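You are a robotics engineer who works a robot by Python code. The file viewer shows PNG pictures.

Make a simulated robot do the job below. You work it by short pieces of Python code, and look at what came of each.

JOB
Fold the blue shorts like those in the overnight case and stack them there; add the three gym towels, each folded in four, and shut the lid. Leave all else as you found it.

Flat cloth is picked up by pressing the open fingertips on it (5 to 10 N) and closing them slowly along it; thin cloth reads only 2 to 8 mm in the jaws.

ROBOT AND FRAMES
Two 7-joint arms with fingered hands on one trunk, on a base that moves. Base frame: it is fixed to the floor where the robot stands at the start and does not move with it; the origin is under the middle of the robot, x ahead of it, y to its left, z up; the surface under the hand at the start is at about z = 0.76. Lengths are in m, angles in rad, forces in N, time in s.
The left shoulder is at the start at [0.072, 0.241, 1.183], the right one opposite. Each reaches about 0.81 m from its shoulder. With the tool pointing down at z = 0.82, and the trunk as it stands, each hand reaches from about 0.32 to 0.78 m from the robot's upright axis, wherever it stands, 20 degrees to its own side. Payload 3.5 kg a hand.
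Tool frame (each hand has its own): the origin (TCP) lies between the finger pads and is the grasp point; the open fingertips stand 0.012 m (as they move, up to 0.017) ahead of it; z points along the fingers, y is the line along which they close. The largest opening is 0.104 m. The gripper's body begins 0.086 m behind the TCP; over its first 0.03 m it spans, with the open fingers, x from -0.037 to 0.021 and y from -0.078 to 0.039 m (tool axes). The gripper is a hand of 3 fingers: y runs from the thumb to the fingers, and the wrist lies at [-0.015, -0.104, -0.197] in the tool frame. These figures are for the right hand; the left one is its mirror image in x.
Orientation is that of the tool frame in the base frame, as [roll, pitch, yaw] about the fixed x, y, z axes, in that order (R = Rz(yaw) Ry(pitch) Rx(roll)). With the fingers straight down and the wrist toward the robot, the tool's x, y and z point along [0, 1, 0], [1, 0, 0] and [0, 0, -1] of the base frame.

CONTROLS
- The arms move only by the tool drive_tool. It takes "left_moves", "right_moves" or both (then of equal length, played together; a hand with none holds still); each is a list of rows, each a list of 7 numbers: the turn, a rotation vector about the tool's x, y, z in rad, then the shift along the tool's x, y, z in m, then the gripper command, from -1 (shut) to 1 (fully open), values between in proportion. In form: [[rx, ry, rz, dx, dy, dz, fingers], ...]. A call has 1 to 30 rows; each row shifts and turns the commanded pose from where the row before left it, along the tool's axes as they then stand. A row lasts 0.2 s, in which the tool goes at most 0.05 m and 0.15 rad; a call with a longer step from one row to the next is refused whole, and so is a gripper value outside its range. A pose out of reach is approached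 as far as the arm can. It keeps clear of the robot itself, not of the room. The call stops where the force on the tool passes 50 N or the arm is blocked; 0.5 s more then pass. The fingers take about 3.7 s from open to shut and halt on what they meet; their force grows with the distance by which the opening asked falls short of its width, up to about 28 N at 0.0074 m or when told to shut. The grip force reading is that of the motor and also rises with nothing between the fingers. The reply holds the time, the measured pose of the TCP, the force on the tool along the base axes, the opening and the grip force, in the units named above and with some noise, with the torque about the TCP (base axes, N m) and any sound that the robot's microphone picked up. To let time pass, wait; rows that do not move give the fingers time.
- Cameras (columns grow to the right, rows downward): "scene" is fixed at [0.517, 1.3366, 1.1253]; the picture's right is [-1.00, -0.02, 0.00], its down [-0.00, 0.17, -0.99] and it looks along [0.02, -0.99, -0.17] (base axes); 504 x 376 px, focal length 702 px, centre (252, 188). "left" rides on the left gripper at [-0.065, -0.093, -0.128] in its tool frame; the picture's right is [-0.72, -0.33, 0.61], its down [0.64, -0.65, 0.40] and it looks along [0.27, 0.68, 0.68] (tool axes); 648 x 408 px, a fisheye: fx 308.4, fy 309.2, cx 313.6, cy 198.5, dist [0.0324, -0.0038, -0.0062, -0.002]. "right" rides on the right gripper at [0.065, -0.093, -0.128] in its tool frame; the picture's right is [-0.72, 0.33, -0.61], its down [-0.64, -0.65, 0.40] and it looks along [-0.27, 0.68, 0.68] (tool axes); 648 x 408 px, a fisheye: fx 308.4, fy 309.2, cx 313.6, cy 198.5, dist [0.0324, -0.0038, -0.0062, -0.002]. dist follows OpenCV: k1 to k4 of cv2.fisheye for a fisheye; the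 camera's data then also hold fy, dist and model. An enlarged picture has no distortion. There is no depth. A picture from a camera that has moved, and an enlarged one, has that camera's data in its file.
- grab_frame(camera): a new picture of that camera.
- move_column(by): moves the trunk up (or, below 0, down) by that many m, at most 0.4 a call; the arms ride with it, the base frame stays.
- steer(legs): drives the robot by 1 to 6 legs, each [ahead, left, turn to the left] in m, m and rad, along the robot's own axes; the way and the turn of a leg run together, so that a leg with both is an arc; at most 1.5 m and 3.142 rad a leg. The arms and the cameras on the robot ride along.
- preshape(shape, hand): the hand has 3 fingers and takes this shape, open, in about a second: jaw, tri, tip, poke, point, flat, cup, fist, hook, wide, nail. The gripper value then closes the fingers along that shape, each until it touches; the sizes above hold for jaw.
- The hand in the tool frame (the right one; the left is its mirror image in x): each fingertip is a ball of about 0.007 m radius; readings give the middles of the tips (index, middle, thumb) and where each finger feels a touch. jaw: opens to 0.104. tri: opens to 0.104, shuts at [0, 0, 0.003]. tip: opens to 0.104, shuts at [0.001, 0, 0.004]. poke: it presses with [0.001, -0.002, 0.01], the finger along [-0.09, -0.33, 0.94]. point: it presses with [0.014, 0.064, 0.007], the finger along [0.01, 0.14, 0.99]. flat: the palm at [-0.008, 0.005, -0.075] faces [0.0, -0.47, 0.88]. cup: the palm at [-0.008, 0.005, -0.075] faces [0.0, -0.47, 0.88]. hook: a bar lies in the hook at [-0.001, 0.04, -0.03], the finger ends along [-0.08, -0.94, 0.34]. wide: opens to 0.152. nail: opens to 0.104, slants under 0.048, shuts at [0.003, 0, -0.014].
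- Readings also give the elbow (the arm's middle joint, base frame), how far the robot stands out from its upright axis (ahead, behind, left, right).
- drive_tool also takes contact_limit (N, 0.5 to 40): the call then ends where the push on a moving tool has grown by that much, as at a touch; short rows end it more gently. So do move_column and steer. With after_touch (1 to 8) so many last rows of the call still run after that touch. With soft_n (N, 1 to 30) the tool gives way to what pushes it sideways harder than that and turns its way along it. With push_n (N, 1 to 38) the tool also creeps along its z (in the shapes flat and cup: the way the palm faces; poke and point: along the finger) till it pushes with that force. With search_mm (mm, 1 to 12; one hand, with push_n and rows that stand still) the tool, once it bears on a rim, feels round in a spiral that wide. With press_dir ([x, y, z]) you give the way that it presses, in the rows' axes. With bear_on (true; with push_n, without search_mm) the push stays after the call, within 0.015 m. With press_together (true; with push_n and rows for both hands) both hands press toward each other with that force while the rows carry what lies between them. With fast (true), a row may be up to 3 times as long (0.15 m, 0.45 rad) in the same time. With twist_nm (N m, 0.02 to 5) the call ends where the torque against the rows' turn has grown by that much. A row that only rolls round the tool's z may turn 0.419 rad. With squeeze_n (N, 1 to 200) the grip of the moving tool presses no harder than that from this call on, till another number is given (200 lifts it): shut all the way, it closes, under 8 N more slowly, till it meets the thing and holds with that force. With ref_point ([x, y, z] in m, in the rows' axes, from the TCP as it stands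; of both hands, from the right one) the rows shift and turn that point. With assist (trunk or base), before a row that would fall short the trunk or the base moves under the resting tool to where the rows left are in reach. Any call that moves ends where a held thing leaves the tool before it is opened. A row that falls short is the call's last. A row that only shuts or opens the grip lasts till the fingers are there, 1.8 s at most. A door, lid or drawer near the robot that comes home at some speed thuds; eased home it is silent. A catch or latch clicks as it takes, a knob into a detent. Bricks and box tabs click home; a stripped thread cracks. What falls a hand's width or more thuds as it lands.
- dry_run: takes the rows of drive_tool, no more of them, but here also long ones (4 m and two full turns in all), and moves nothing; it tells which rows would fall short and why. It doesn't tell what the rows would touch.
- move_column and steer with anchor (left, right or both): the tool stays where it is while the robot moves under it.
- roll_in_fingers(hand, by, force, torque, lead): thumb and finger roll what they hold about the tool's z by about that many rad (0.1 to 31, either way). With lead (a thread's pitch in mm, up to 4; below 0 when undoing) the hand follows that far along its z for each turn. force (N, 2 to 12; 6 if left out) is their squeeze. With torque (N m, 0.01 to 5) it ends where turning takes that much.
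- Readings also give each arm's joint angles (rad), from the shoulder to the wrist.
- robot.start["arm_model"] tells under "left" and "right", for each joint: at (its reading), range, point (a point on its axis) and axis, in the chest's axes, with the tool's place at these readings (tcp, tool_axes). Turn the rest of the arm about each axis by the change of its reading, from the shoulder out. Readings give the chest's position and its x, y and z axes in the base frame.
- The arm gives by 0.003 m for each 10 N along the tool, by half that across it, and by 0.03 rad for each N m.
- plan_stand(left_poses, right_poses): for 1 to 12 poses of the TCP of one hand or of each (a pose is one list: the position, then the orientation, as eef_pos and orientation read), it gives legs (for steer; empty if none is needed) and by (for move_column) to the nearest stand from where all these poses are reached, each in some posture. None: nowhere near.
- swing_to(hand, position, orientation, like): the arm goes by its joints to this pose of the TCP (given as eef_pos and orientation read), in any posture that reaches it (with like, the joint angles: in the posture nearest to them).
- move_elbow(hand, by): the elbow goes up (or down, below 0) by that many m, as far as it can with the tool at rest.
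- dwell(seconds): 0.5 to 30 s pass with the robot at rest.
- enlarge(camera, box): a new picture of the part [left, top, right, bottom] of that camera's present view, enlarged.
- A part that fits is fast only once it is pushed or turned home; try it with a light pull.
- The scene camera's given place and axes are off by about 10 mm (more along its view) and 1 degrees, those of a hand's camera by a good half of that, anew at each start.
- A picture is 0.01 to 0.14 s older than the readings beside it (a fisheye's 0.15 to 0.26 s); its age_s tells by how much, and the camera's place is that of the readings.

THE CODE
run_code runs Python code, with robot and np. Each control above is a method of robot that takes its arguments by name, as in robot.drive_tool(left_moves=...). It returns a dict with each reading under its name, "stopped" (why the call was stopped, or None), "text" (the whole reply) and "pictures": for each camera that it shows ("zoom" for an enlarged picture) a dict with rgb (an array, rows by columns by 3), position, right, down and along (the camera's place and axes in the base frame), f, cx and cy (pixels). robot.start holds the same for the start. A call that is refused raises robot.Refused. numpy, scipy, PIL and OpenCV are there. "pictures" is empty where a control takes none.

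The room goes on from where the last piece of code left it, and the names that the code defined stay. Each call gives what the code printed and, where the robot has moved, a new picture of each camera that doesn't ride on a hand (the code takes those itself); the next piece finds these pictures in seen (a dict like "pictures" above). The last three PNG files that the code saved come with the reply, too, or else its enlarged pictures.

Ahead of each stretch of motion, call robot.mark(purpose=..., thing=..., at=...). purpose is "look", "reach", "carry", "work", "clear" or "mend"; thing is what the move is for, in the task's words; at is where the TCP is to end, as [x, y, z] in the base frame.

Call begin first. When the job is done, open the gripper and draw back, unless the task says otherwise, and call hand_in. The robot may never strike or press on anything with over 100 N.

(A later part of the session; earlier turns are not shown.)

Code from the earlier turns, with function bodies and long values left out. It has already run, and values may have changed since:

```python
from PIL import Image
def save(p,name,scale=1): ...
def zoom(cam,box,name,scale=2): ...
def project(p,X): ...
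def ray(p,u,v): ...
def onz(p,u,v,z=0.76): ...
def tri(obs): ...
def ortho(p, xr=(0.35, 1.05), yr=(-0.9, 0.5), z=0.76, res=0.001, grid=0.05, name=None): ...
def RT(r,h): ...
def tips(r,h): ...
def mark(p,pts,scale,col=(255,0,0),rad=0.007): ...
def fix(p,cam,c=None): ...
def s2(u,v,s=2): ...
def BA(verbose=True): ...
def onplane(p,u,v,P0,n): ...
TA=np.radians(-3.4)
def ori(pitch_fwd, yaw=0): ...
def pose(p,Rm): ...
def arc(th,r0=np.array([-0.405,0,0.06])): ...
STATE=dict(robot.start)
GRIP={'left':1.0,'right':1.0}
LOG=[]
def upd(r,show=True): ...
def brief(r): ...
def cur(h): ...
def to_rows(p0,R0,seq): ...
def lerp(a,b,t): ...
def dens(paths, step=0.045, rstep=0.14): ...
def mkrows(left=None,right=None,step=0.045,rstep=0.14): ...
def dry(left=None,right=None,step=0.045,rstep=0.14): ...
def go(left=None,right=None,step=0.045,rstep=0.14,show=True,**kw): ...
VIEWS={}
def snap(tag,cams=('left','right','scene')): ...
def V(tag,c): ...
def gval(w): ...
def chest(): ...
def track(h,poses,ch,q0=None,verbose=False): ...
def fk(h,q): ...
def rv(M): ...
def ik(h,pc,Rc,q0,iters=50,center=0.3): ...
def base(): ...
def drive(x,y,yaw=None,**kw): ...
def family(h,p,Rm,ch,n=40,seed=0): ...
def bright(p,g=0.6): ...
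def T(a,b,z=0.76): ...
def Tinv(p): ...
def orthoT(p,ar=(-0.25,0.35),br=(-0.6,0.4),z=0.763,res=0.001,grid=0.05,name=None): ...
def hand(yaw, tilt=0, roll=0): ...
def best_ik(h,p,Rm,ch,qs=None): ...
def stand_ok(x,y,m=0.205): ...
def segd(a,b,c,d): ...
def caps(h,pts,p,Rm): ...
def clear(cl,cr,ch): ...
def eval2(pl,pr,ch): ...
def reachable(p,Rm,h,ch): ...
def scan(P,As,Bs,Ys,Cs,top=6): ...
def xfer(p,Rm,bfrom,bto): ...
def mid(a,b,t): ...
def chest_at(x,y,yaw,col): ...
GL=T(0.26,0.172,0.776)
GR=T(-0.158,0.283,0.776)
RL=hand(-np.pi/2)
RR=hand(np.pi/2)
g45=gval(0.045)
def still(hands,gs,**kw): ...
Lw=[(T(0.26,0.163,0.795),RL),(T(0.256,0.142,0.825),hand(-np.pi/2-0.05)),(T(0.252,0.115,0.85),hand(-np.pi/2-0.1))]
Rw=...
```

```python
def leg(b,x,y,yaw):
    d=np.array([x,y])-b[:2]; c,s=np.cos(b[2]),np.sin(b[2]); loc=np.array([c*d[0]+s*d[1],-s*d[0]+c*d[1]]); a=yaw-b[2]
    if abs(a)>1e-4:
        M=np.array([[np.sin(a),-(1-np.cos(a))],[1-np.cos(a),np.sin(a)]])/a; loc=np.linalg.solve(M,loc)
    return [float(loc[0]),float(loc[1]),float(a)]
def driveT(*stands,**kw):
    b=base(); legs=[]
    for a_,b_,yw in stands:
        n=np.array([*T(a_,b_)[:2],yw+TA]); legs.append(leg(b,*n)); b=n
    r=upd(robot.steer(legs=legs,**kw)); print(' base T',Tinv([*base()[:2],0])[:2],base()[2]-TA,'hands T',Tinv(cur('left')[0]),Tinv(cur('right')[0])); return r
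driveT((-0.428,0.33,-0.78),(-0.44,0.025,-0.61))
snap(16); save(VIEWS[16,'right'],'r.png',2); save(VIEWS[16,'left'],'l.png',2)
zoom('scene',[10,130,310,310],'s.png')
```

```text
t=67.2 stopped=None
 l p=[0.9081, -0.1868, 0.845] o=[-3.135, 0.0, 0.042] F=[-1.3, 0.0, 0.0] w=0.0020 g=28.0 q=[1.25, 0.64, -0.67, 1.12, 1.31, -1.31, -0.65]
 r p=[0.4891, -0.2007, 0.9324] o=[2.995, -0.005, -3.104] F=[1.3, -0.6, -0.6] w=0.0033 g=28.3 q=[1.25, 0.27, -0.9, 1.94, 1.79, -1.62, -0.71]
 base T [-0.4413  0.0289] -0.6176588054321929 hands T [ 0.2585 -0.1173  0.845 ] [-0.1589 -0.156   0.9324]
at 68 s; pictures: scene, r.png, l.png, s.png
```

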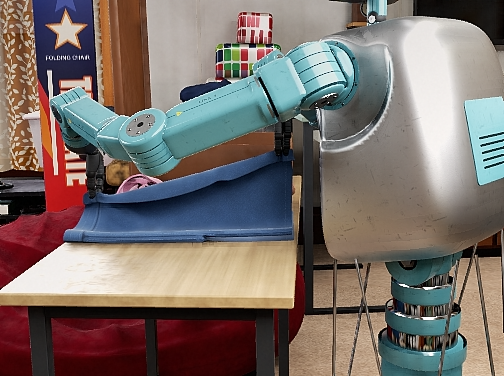

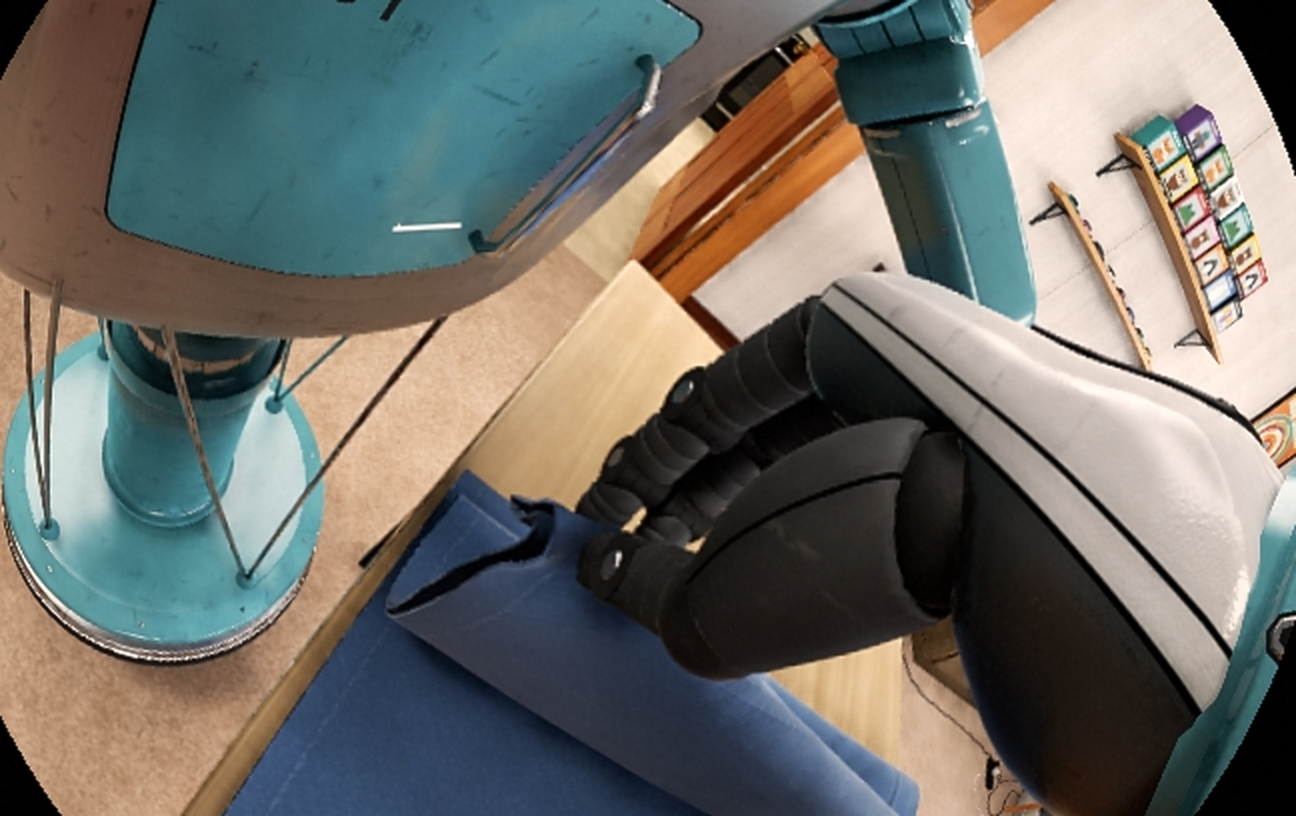

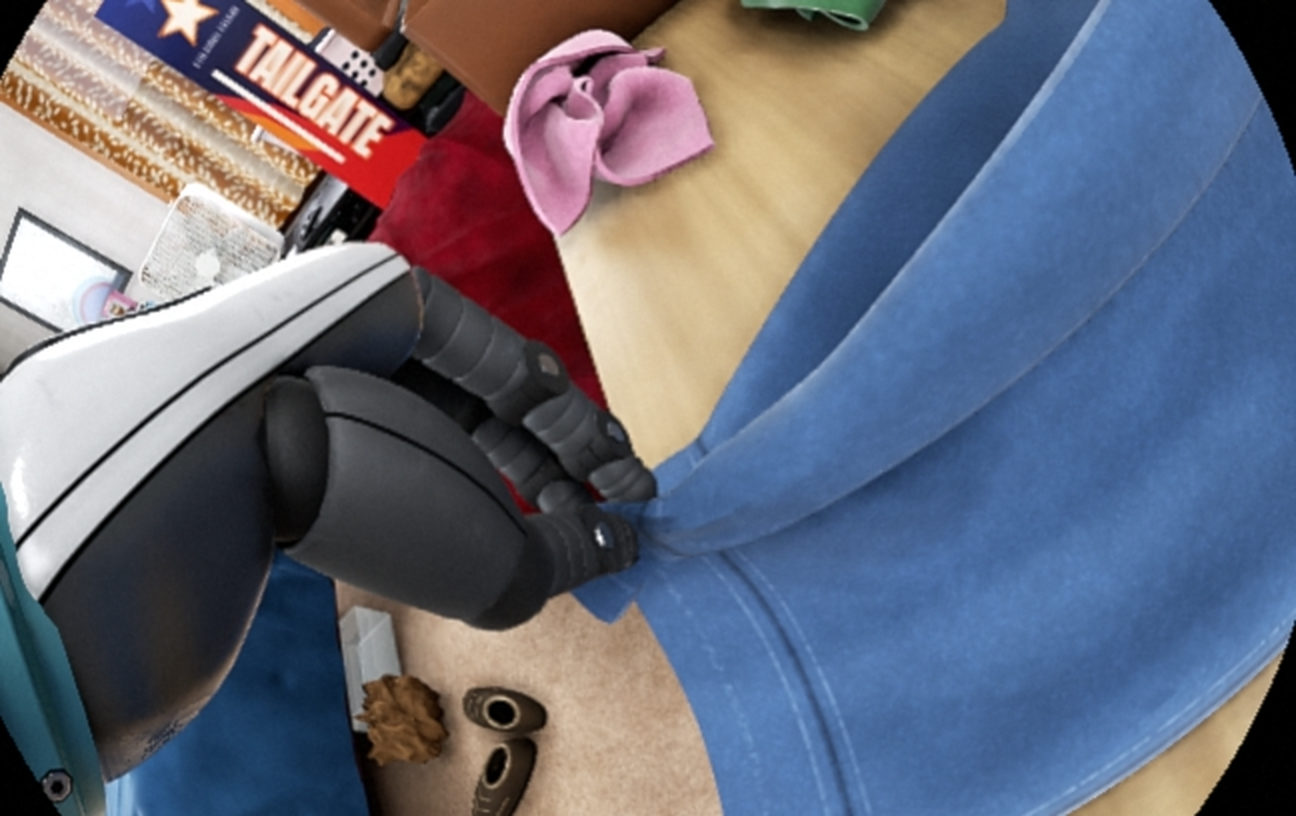

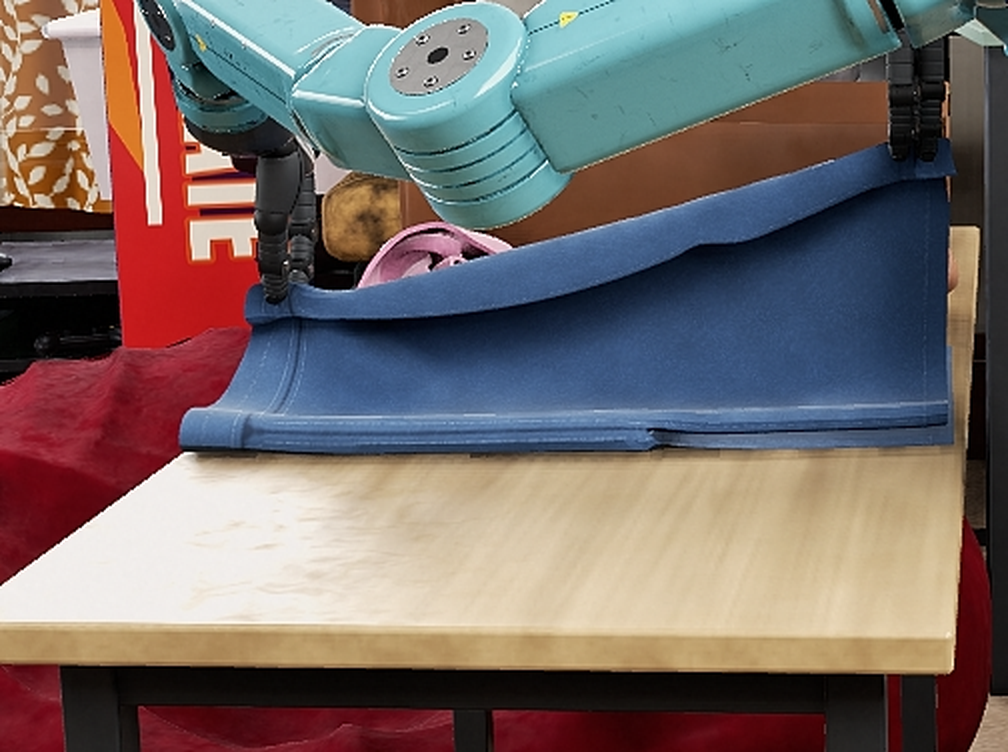

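```python
Lw=[(T(0.26,-0.14,0.82),hand(-np.pi/2+0.05,-0.15)),(T(0.26,-0.155,0.788),hand(-np.pi/2+0.03,-0.3))]
Rw=[(T(-0.158,-0.225,0.87),hand(np.pi/2+0.03,0.3)),(T(-0.158,-0.262,0.79),hand(np.pi/2,0.4))]
t=dry(left=Lw,right=Rw,step=0.025)
if t.startswith('every'):
    go(left=Lw,right=Rw,step=0.025)
    print(Tinv(cur('left')[0]),Tinv(cur('right')[0]))
    snap(17); save(VIEWS[17,'right'],'r.png',2); save(VIEWS[17,'left'],'l.png',2)
    zoom('scene',[50,150,310,290],'s.png')
```

```text
8 rows: every row is in reach
left fingertips at the last pose, as now bent (base frame): [[0.899, -0.229, 0.783], [0.918, -0.232, 0.781], [0.911, -0.22, 0.788]]
right fingertips at the last pose, as now bent (base frame): [[0.477, -0.296, 0.79], [0.494, -0.299, 0.79], [0.483, -0.308, 0.788]]
t=70.4 stopped=None
 l p=[0.9073, -0.225, 0.7884] o=[-2.843, -0.002, -0.025] F=[-2.8, -0.4, 1.0] w=0.0020 g=28.2 q=[1.48, 0.27, -0.85, 0.47, 1.14, -1.33, -0.86]
 r p=[0.4837, -0.3065, 0.7906] o=[2.742, 0.0, 3.079] F=[1.4, -0.7, 0.5] w=0.0033 g=27.8 q=[0.9, 0.5, -0.78, 1.59, 1.84, -1.6, -1.37]
 left joints allow a turn about the tool's z of: [0.0, -1.92] | right joints allow a turn about the tool's z of: [3.665, -2.094]
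[ 0.26   -0.1555  0.7884] [-0.158  -0.2619  0.7906]
at 72 s; pictures: scene, r.png, l.png, s.png
```

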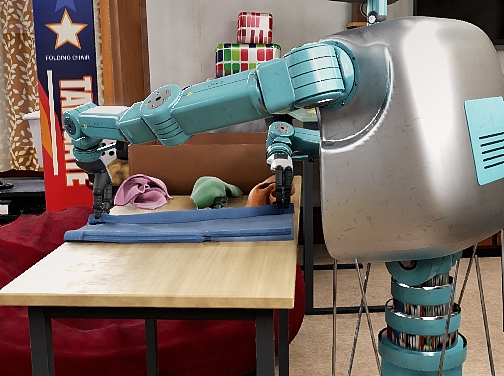

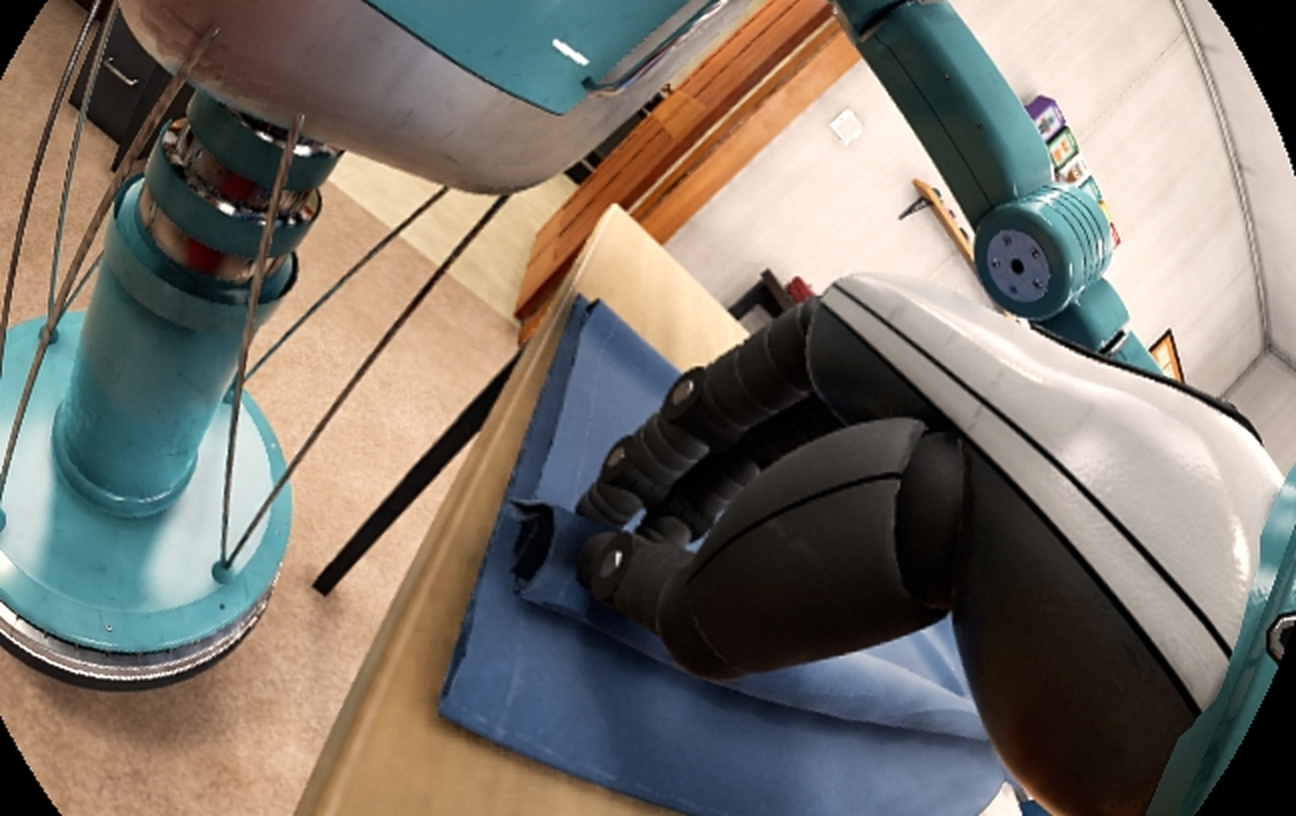

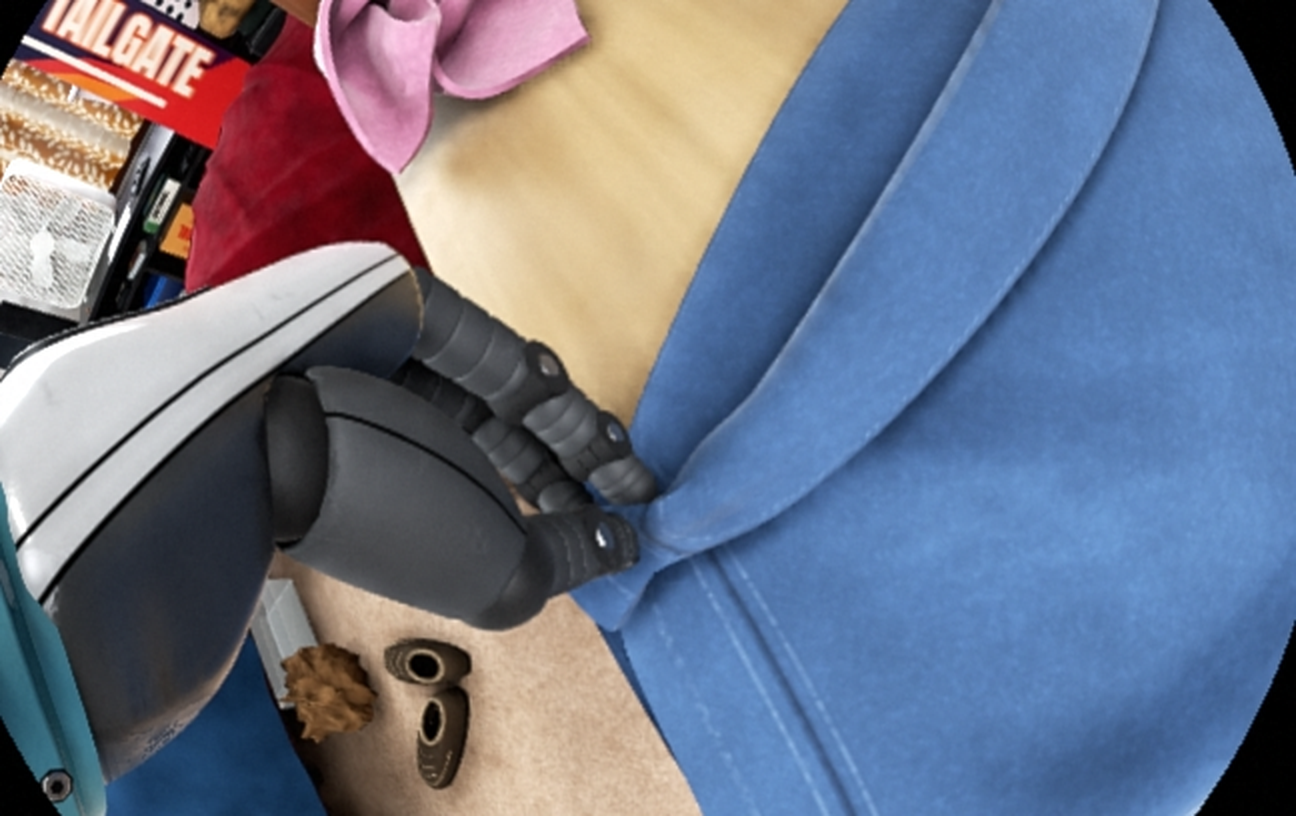

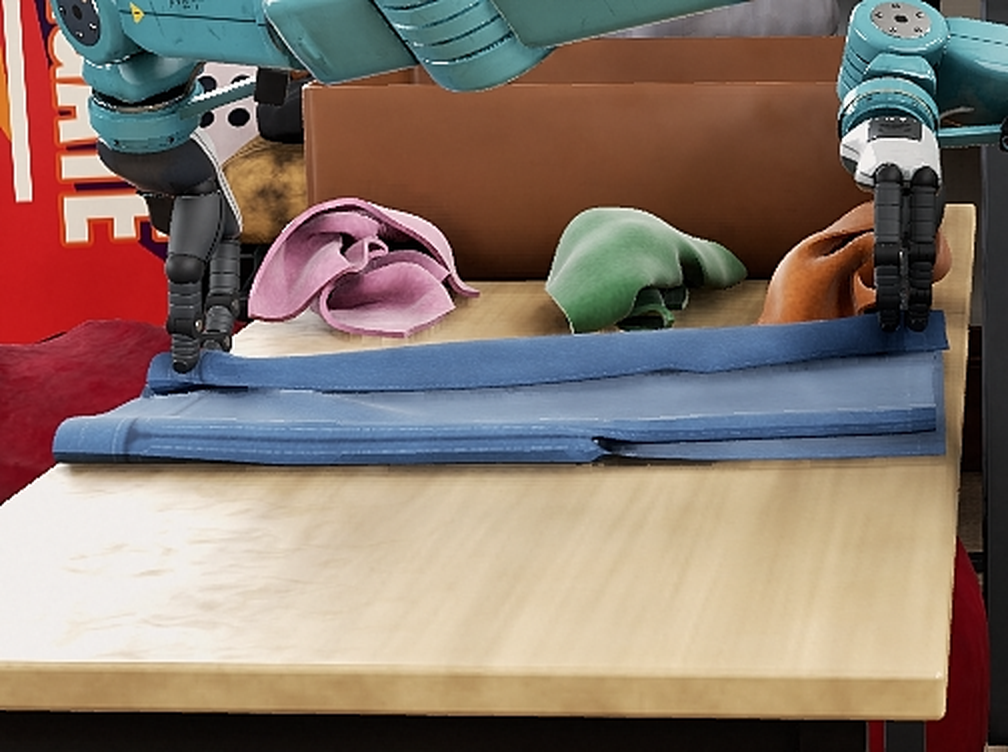

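```python
robot.mark(purpose='clear',thing='blue shorts',at=list(T(0.2,-0.13,0.88)))
Lw=[(None,None,gval(0.012)),(T(0.26,-0.16,0.793),hand(-np.pi/2+0.03,-0.25),gval(0.03)),(T(0.255,-0.165,0.815),hand(-np.pi/2+0.1,-0.15),gval(0.045)),(T(0.23,-0.15,0.87),hand(-np.pi/2+0.3,0.0),gval(0.05))]
Rw=[(None,None,gval(0.012)),(T(-0.158,-0.27,0.795),None,gval(0.03)),(T(-0.158,-0.285,0.817),None,gval(0.045)),(T(-0.15,-0.29,0.88),hand(np.pi/2-0.3,0.15),gval(0.05))]
go(left=Lw,right=Rw,step=[0.01,0.005,0.01,0.03])
snap(18); save(VIEWS[18,'right'],'r.png',2); save(VIEWS[18,'left'],'l.png',2)
zoom('scene',[50,150,310,290],'s.png')
```

```text
t=74.8 stopped=None
 l p=[0.8776, -0.2173, 0.8691] o=[-3.136, -0.002, 0.239] F=[-0.1, 0.1, -0.5] w=0.0495 g=0.1 q=[1.23, 0.63, -0.68, 1.36, 1.13, -1.31, -0.23]
 r p=[0.4899, -0.3356, 0.8793] o=[2.993, 0.0, 2.78] F=[-0.6, -0.3, -0.1] w=0.0484 g=0.0 q=[1.08, 0.63, -0.76, 1.9, 1.72, -1.52, -0.83]
 left joints allow a turn about the tool's z of: [0.873, -2.443] | right joints allow a turn about the tool's z of: [3.142, -2.618]
at 75 s; pictures: scene, r.png, l.png, s.png
```

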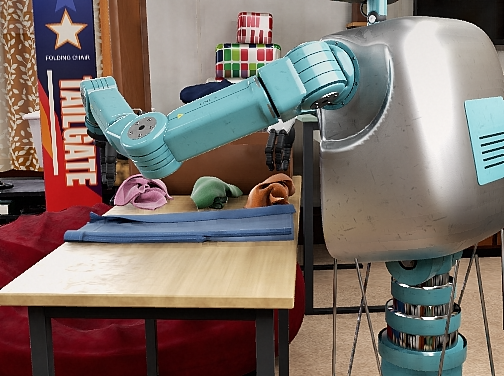

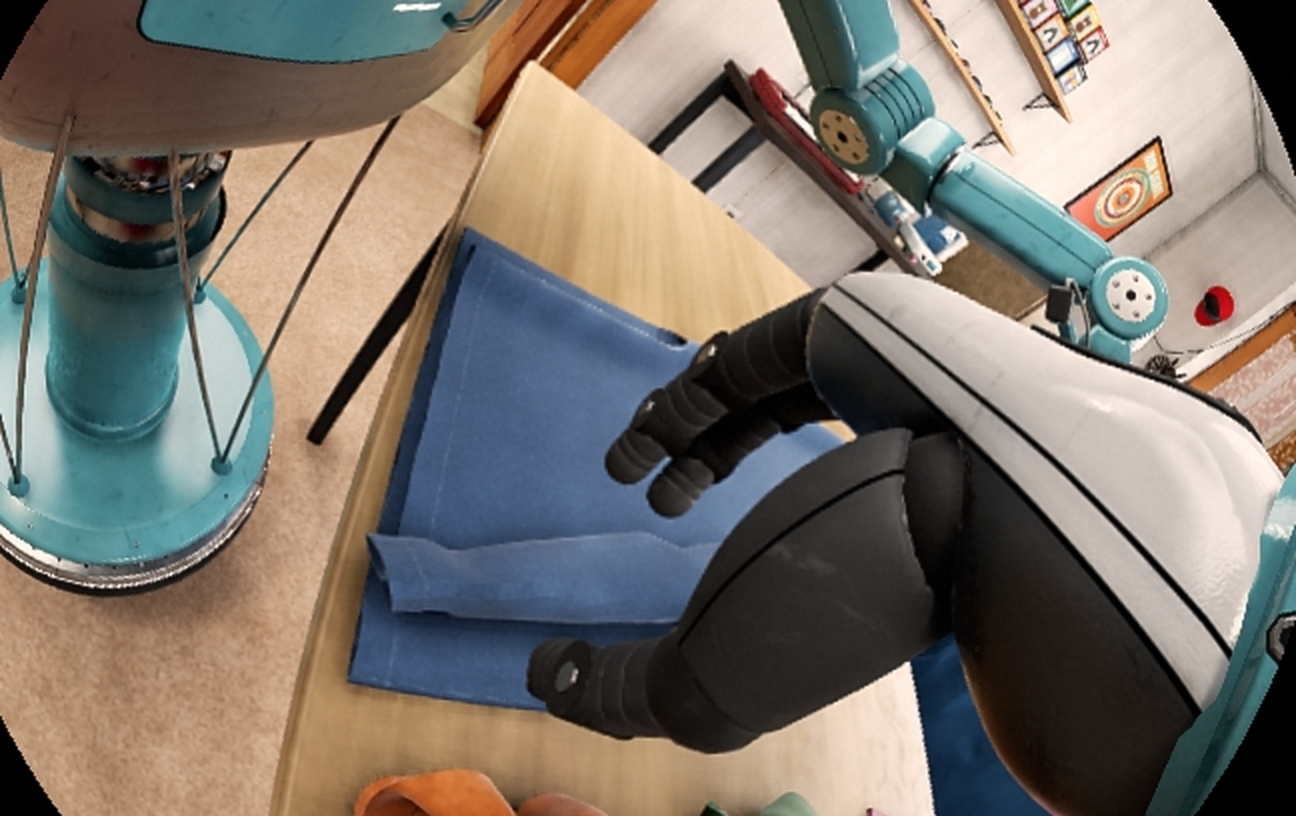

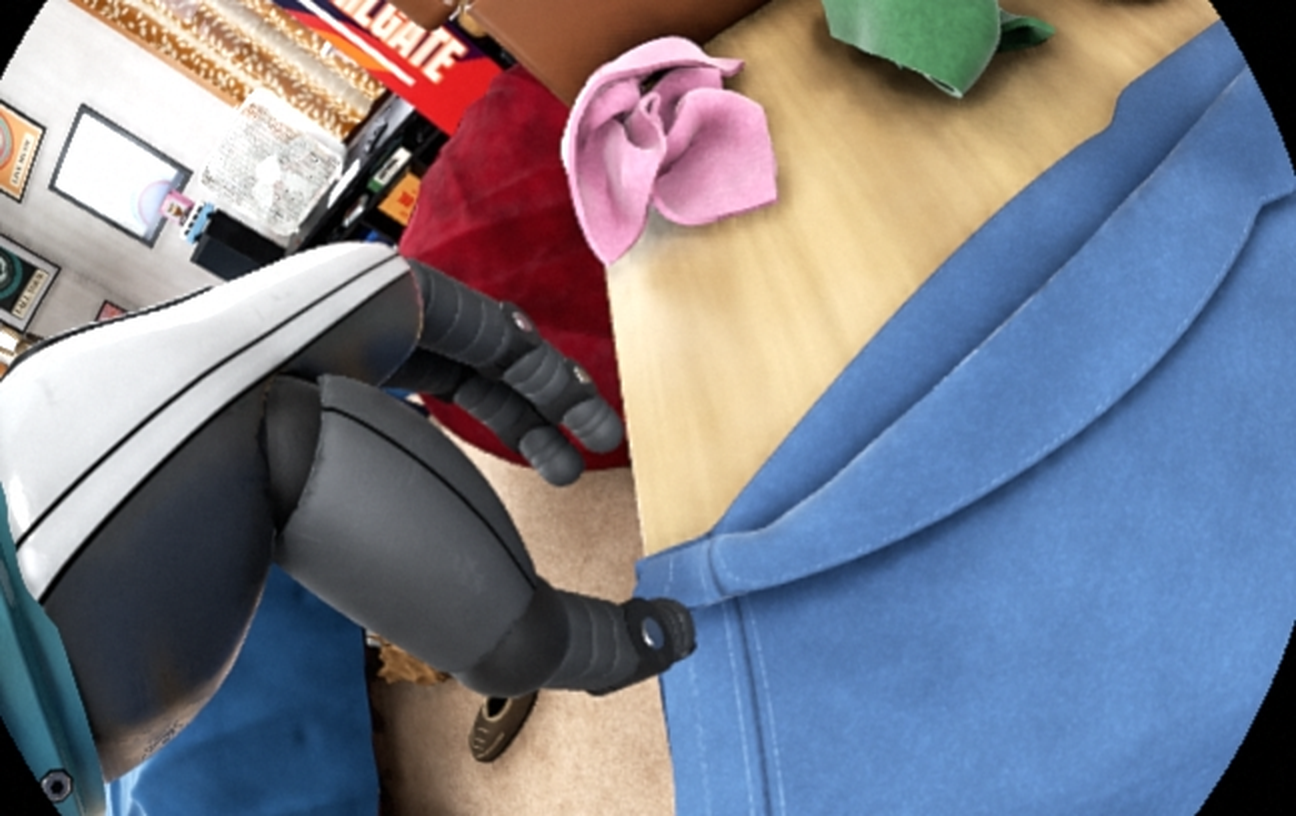

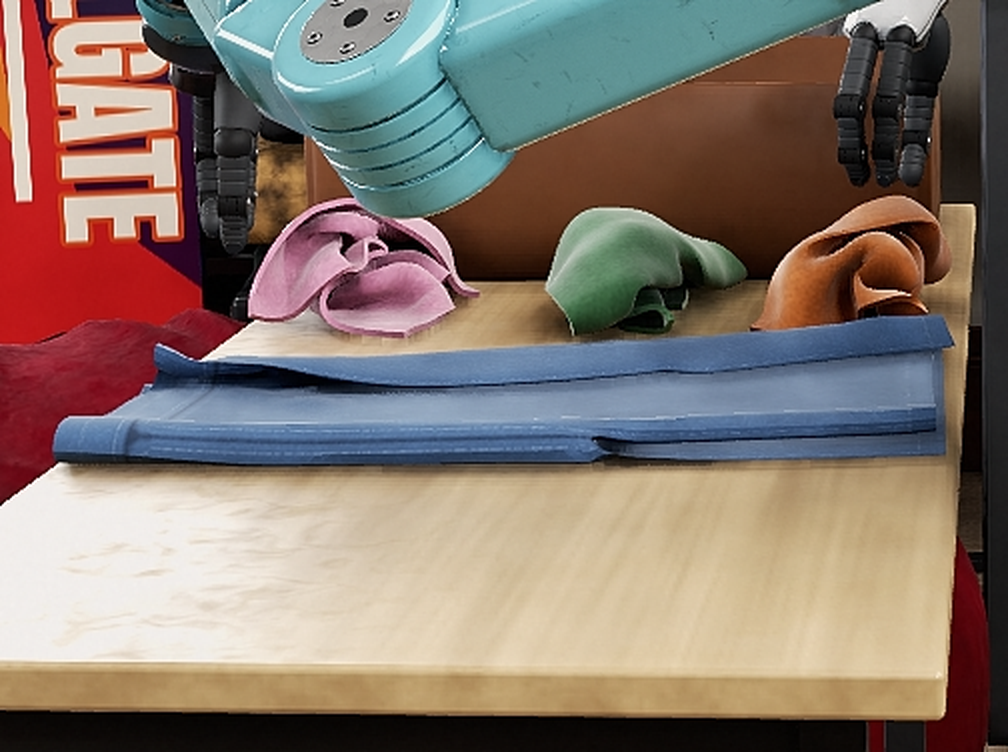

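```python
a=orthoT(V(18,'right'),ar=(-0.25,0.35),br=(-0.4,0.05),z=0.772,res=0.0007);b=orthoT(V(18,'left'),ar=(-0.25,0.35),br=(-0.4,0.05),z=0.772,res=0.0007)
Image.fromarray(np.hstack([a,b])).save('a.png')
zoom('scene',[80,190,190,250],'s.png');zoom('scene',[190,190,300,250],'s2.png')
```

```text
at 75 s; pictures: a.png, s.png, s2.png
```

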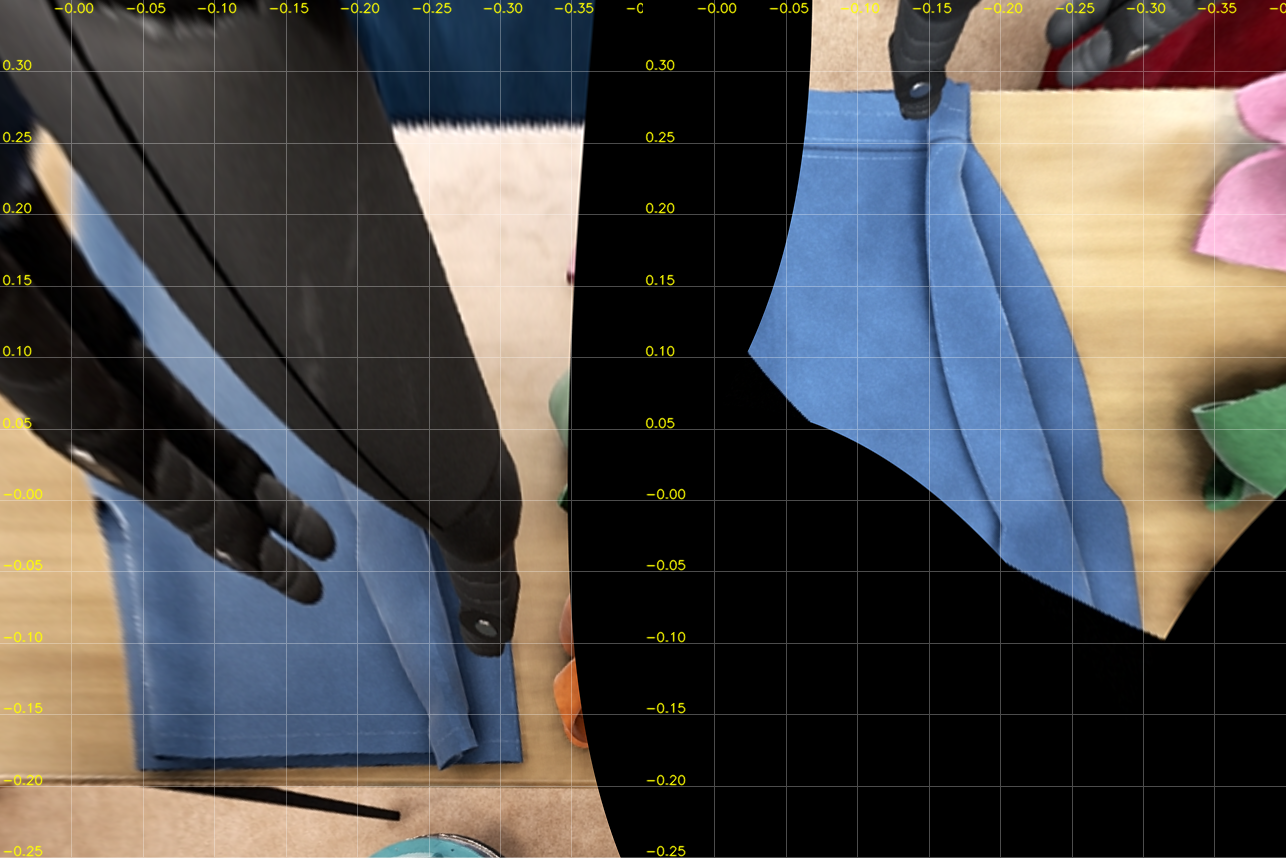

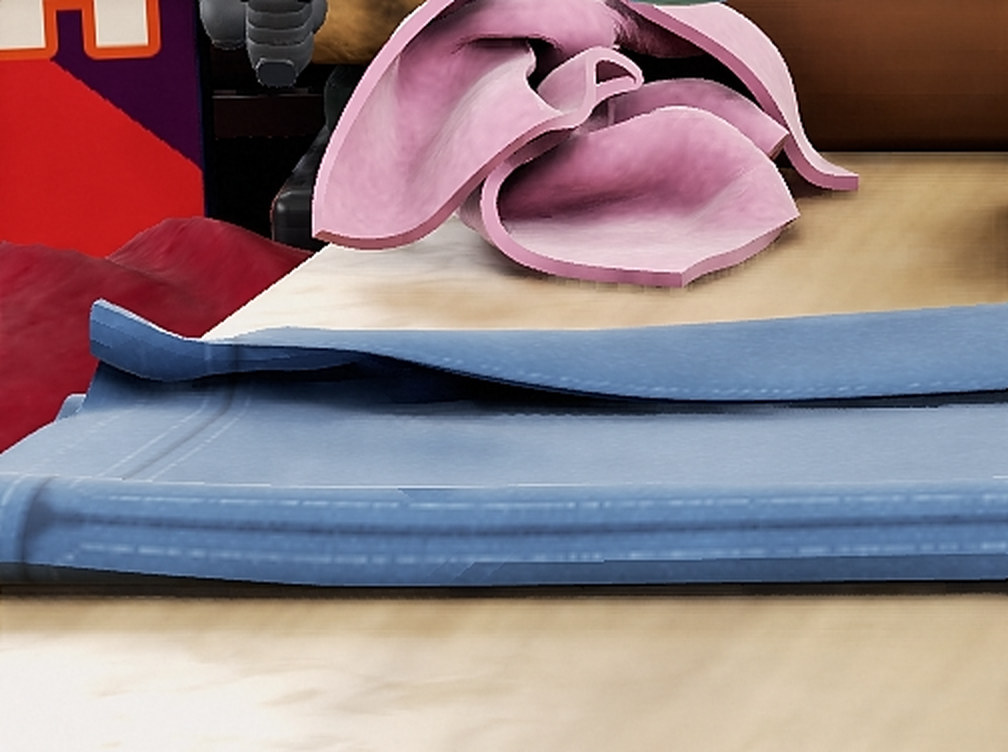

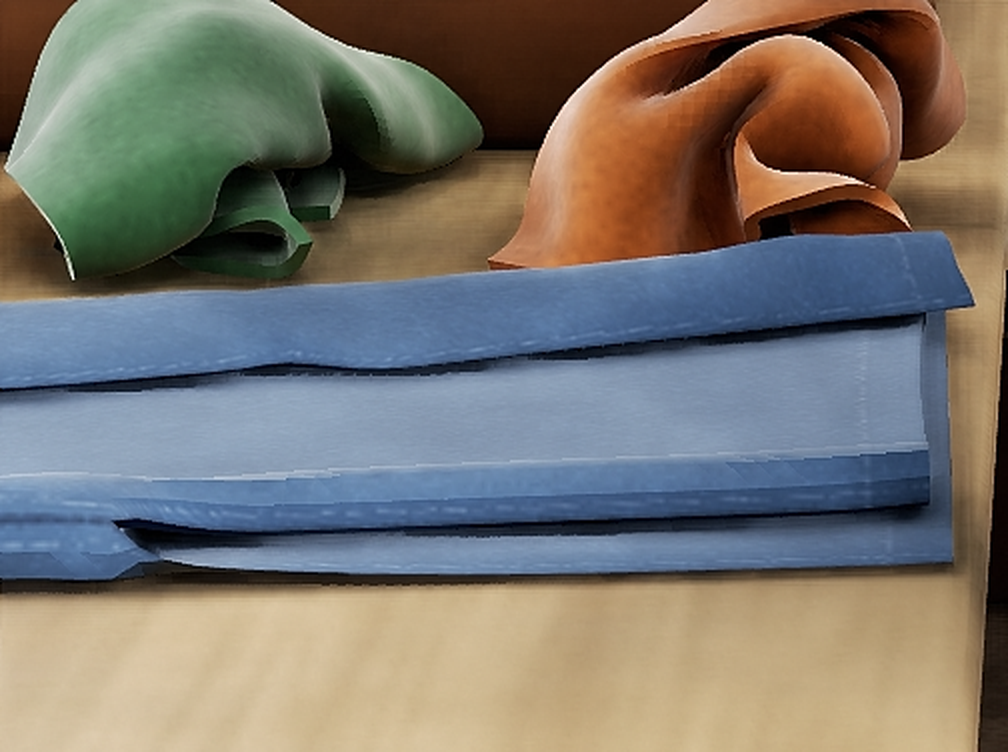

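```python
robot.mark(purpose='work',thing='blue shorts, brush the turned seam flat',at=list(T(0.08,-0.29,0.79)))
Rb=hand(0.33,0,-0.3); g9=gval(0.095)
Lw=[(T(0.14,-0.02,0.89),hand(-0.9),g45),(T(0.06,0.06,0.89),hand(-0.45),g45),(T(0.05,0.07,0.89),hand(-0.4),g45)]
Rw=[(T(-0.05,-0.2,0.86),hand(0.7,0.05,-0.1),gval(0.075)),(T(0.03,-0.143,0.81),Rb,g9),(T(0.03,-0.143,0.7815),Rb,g9)]
t=dry(left=Lw,right=Rw,step=[0.04,0.04,0.015])
if t.startswith('every'):
    go(left=Lw,right=Rw,step=[0.04,0.04,0.015])
    snap(19); save(VIEWS[19,'right'],'r.png',2); save(VIEWS[19,'left'],'l.png',2)
    zoom('scene',[120,185,270,260],'s.png')
```

```text
11 rows: left hand would fall short: row 8, 9, 10, 11 (row 8: joint 4 at its end (1 is at the shoulder); short by 0.004 m and 0.017 rad; the last pose is in reach with the trunk moved by 0.1 m; with assist the robot looks for a place from which the rows are in reach)
left fingertips at the last pose, as now bent (base frame): [[0.738, -0.007, 0.886], [0.745, 0.008, 0.886], [0.682, 0.027, 0.887]]
right fingertips at the last pose, as now bent (base frame): [[0.707, -0.184, 0.776], [0.712, -0.2, 0.781], [0.646, -0.207, 0.779]]
at 75 s; pictures: scene
```

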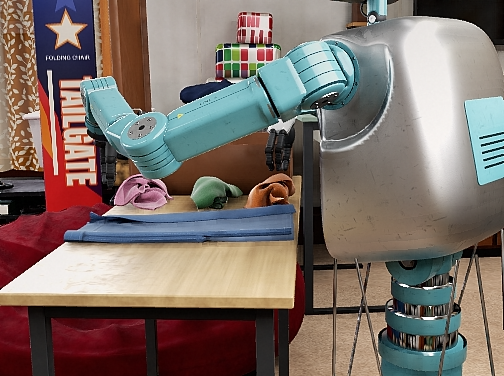

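```python
Lw=[(T(0.18,-0.04,0.885),hand(-0.95),g45),(T(0.14,0.03,0.89),hand(-0.65),g45),(T(0.135,0.035,0.89),hand(-0.6),g45)]
t=dry(left=Lw,right=Rw,step=[0.04,0.04,0.015])
if t.startswith('every'):
    go(left=Lw,right=Rw,step=[0.04,0.04,0.015])
    snap(19); save(VIEWS[19,'right'],'r.png',2); save(VIEWS[19,'left'],'l.png',2)
    zoom('scene',[120,185,270,260],'s.png')
```

```text
11 rows: every row is in reach
left fingertips at the last pose, as now bent (base frame): [[0.816, -0.052, 0.886], [0.827, -0.038, 0.886], [0.769, -0.007, 0.887]]
right fingertips at the last pose, as now bent (base frame): [[0.707, -0.184, 0.776], [0.712, -0.2, 0.781], [0.646, -0.207, 0.779]]
t=77.5 stopped=None
 l p=[0.7946, -0.0274, 0.89] o=[3.138, 0.002, 0.908] F=[-0.4, -0.5, 0.0] w=0.0451 g=0.0 q=[0.66, 1.37, -0.4, 2.31, 0.98, -1.28, 0.86]
 r p=[0.6773, -0.1983, 0.7823] o=[3.14, 0.298, 1.844] F=[0.2, -0.3, 0.6] w=0.0950 g=0.0 q=[1.25, -0.03, -1.43, 1.61, 0.44, -1.32, 0.53]
 left joints allow a turn about the tool's z of: [3.665, -2.094] | right joints allow a turn about the tool's z of: [1.222, -1.571]
at 78 s; pictures: scene, r.png, l.png, s.png
```

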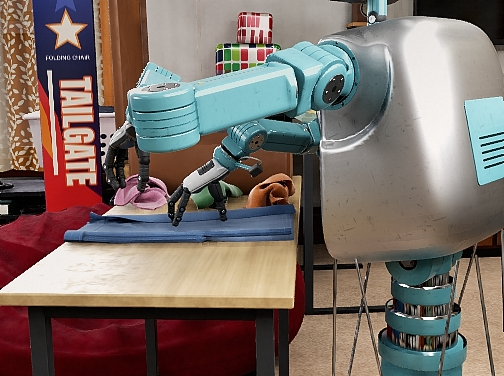

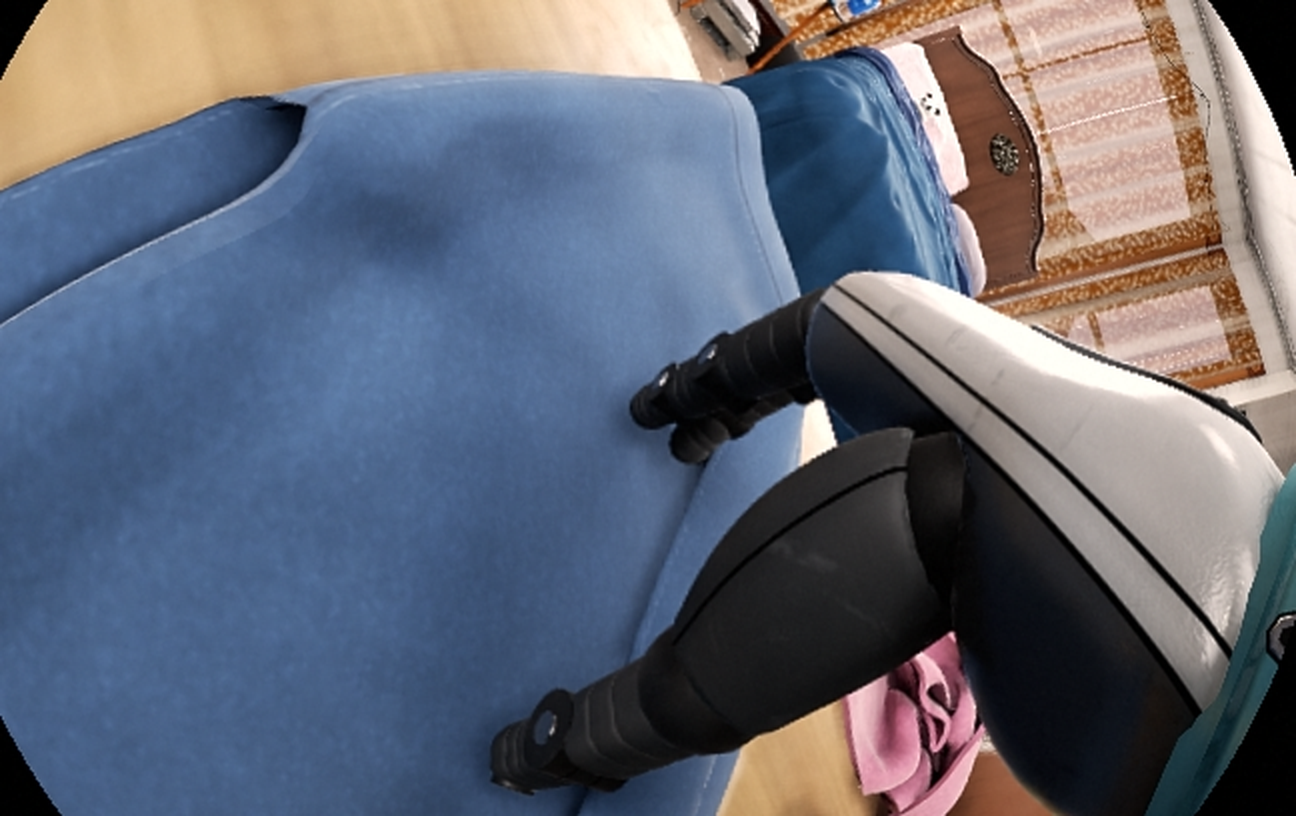

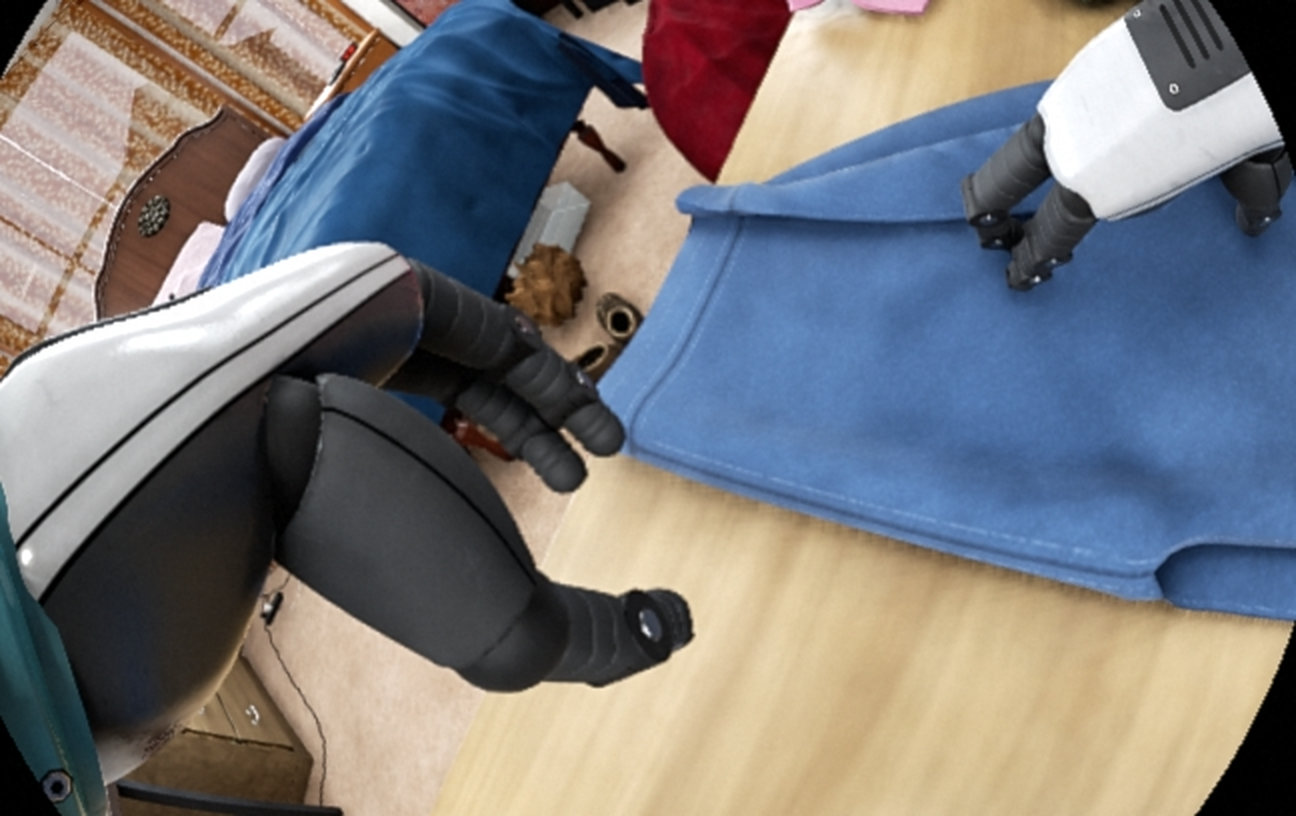

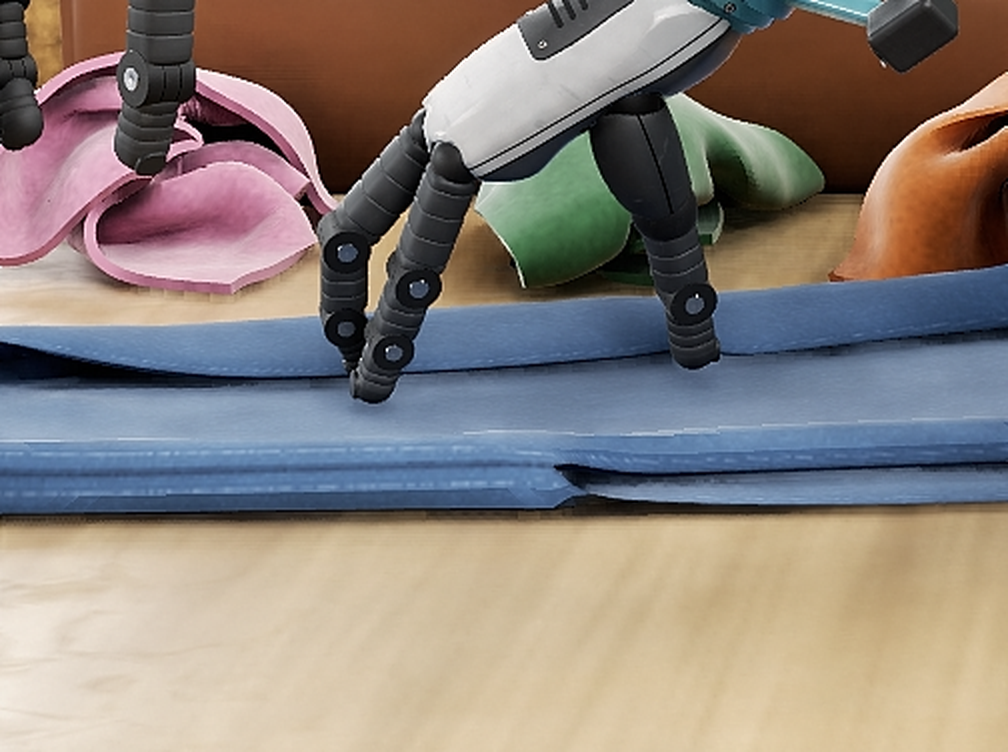

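```python
d=np.array([0.3,-0.954]); s0=np.array([0.03,-0.143])
Rw=[(T(*(s0+0.01*d),0.780),Rb),(T(*(s0+0.05*d),0.781),),(T(*(s0+0.085*d),0.790),),(T(*(s0+0.135*d),0.797),)]
go(right=Rw,step=0.015)
snap(20); save(VIEWS[20,'right'],'r.png',2); save(VIEWS[20,'left'],'l.png',2)
zoom('scene',[50,150,310,290],'s.png')
```

```text
t=80.9 stopped=None
 l p=[0.7949, -0.0275, 0.8898] o=[3.14, 0.002, 0.906] F=[-0.5, -0.1, -0.2] w=0.0451 g=0.1 q=[0.66, 1.37, -0.4, 2.31, 0.99, -1.28, 0.86]
 r p=[0.7118, -0.3284, 0.7964] o=[3.142, 0.297, 1.847] F=[0.8, 0.5, 0.4] w=0.0950 g=0.1 q=[1.33, 0.15, -1.31, 1.44, 0.66, -1.12, 0.23]
 right joints allow a turn about the tool's z of: [1.745, -1.222]
at 81 s; pictures: scene, r.png, l.png, s.png
```

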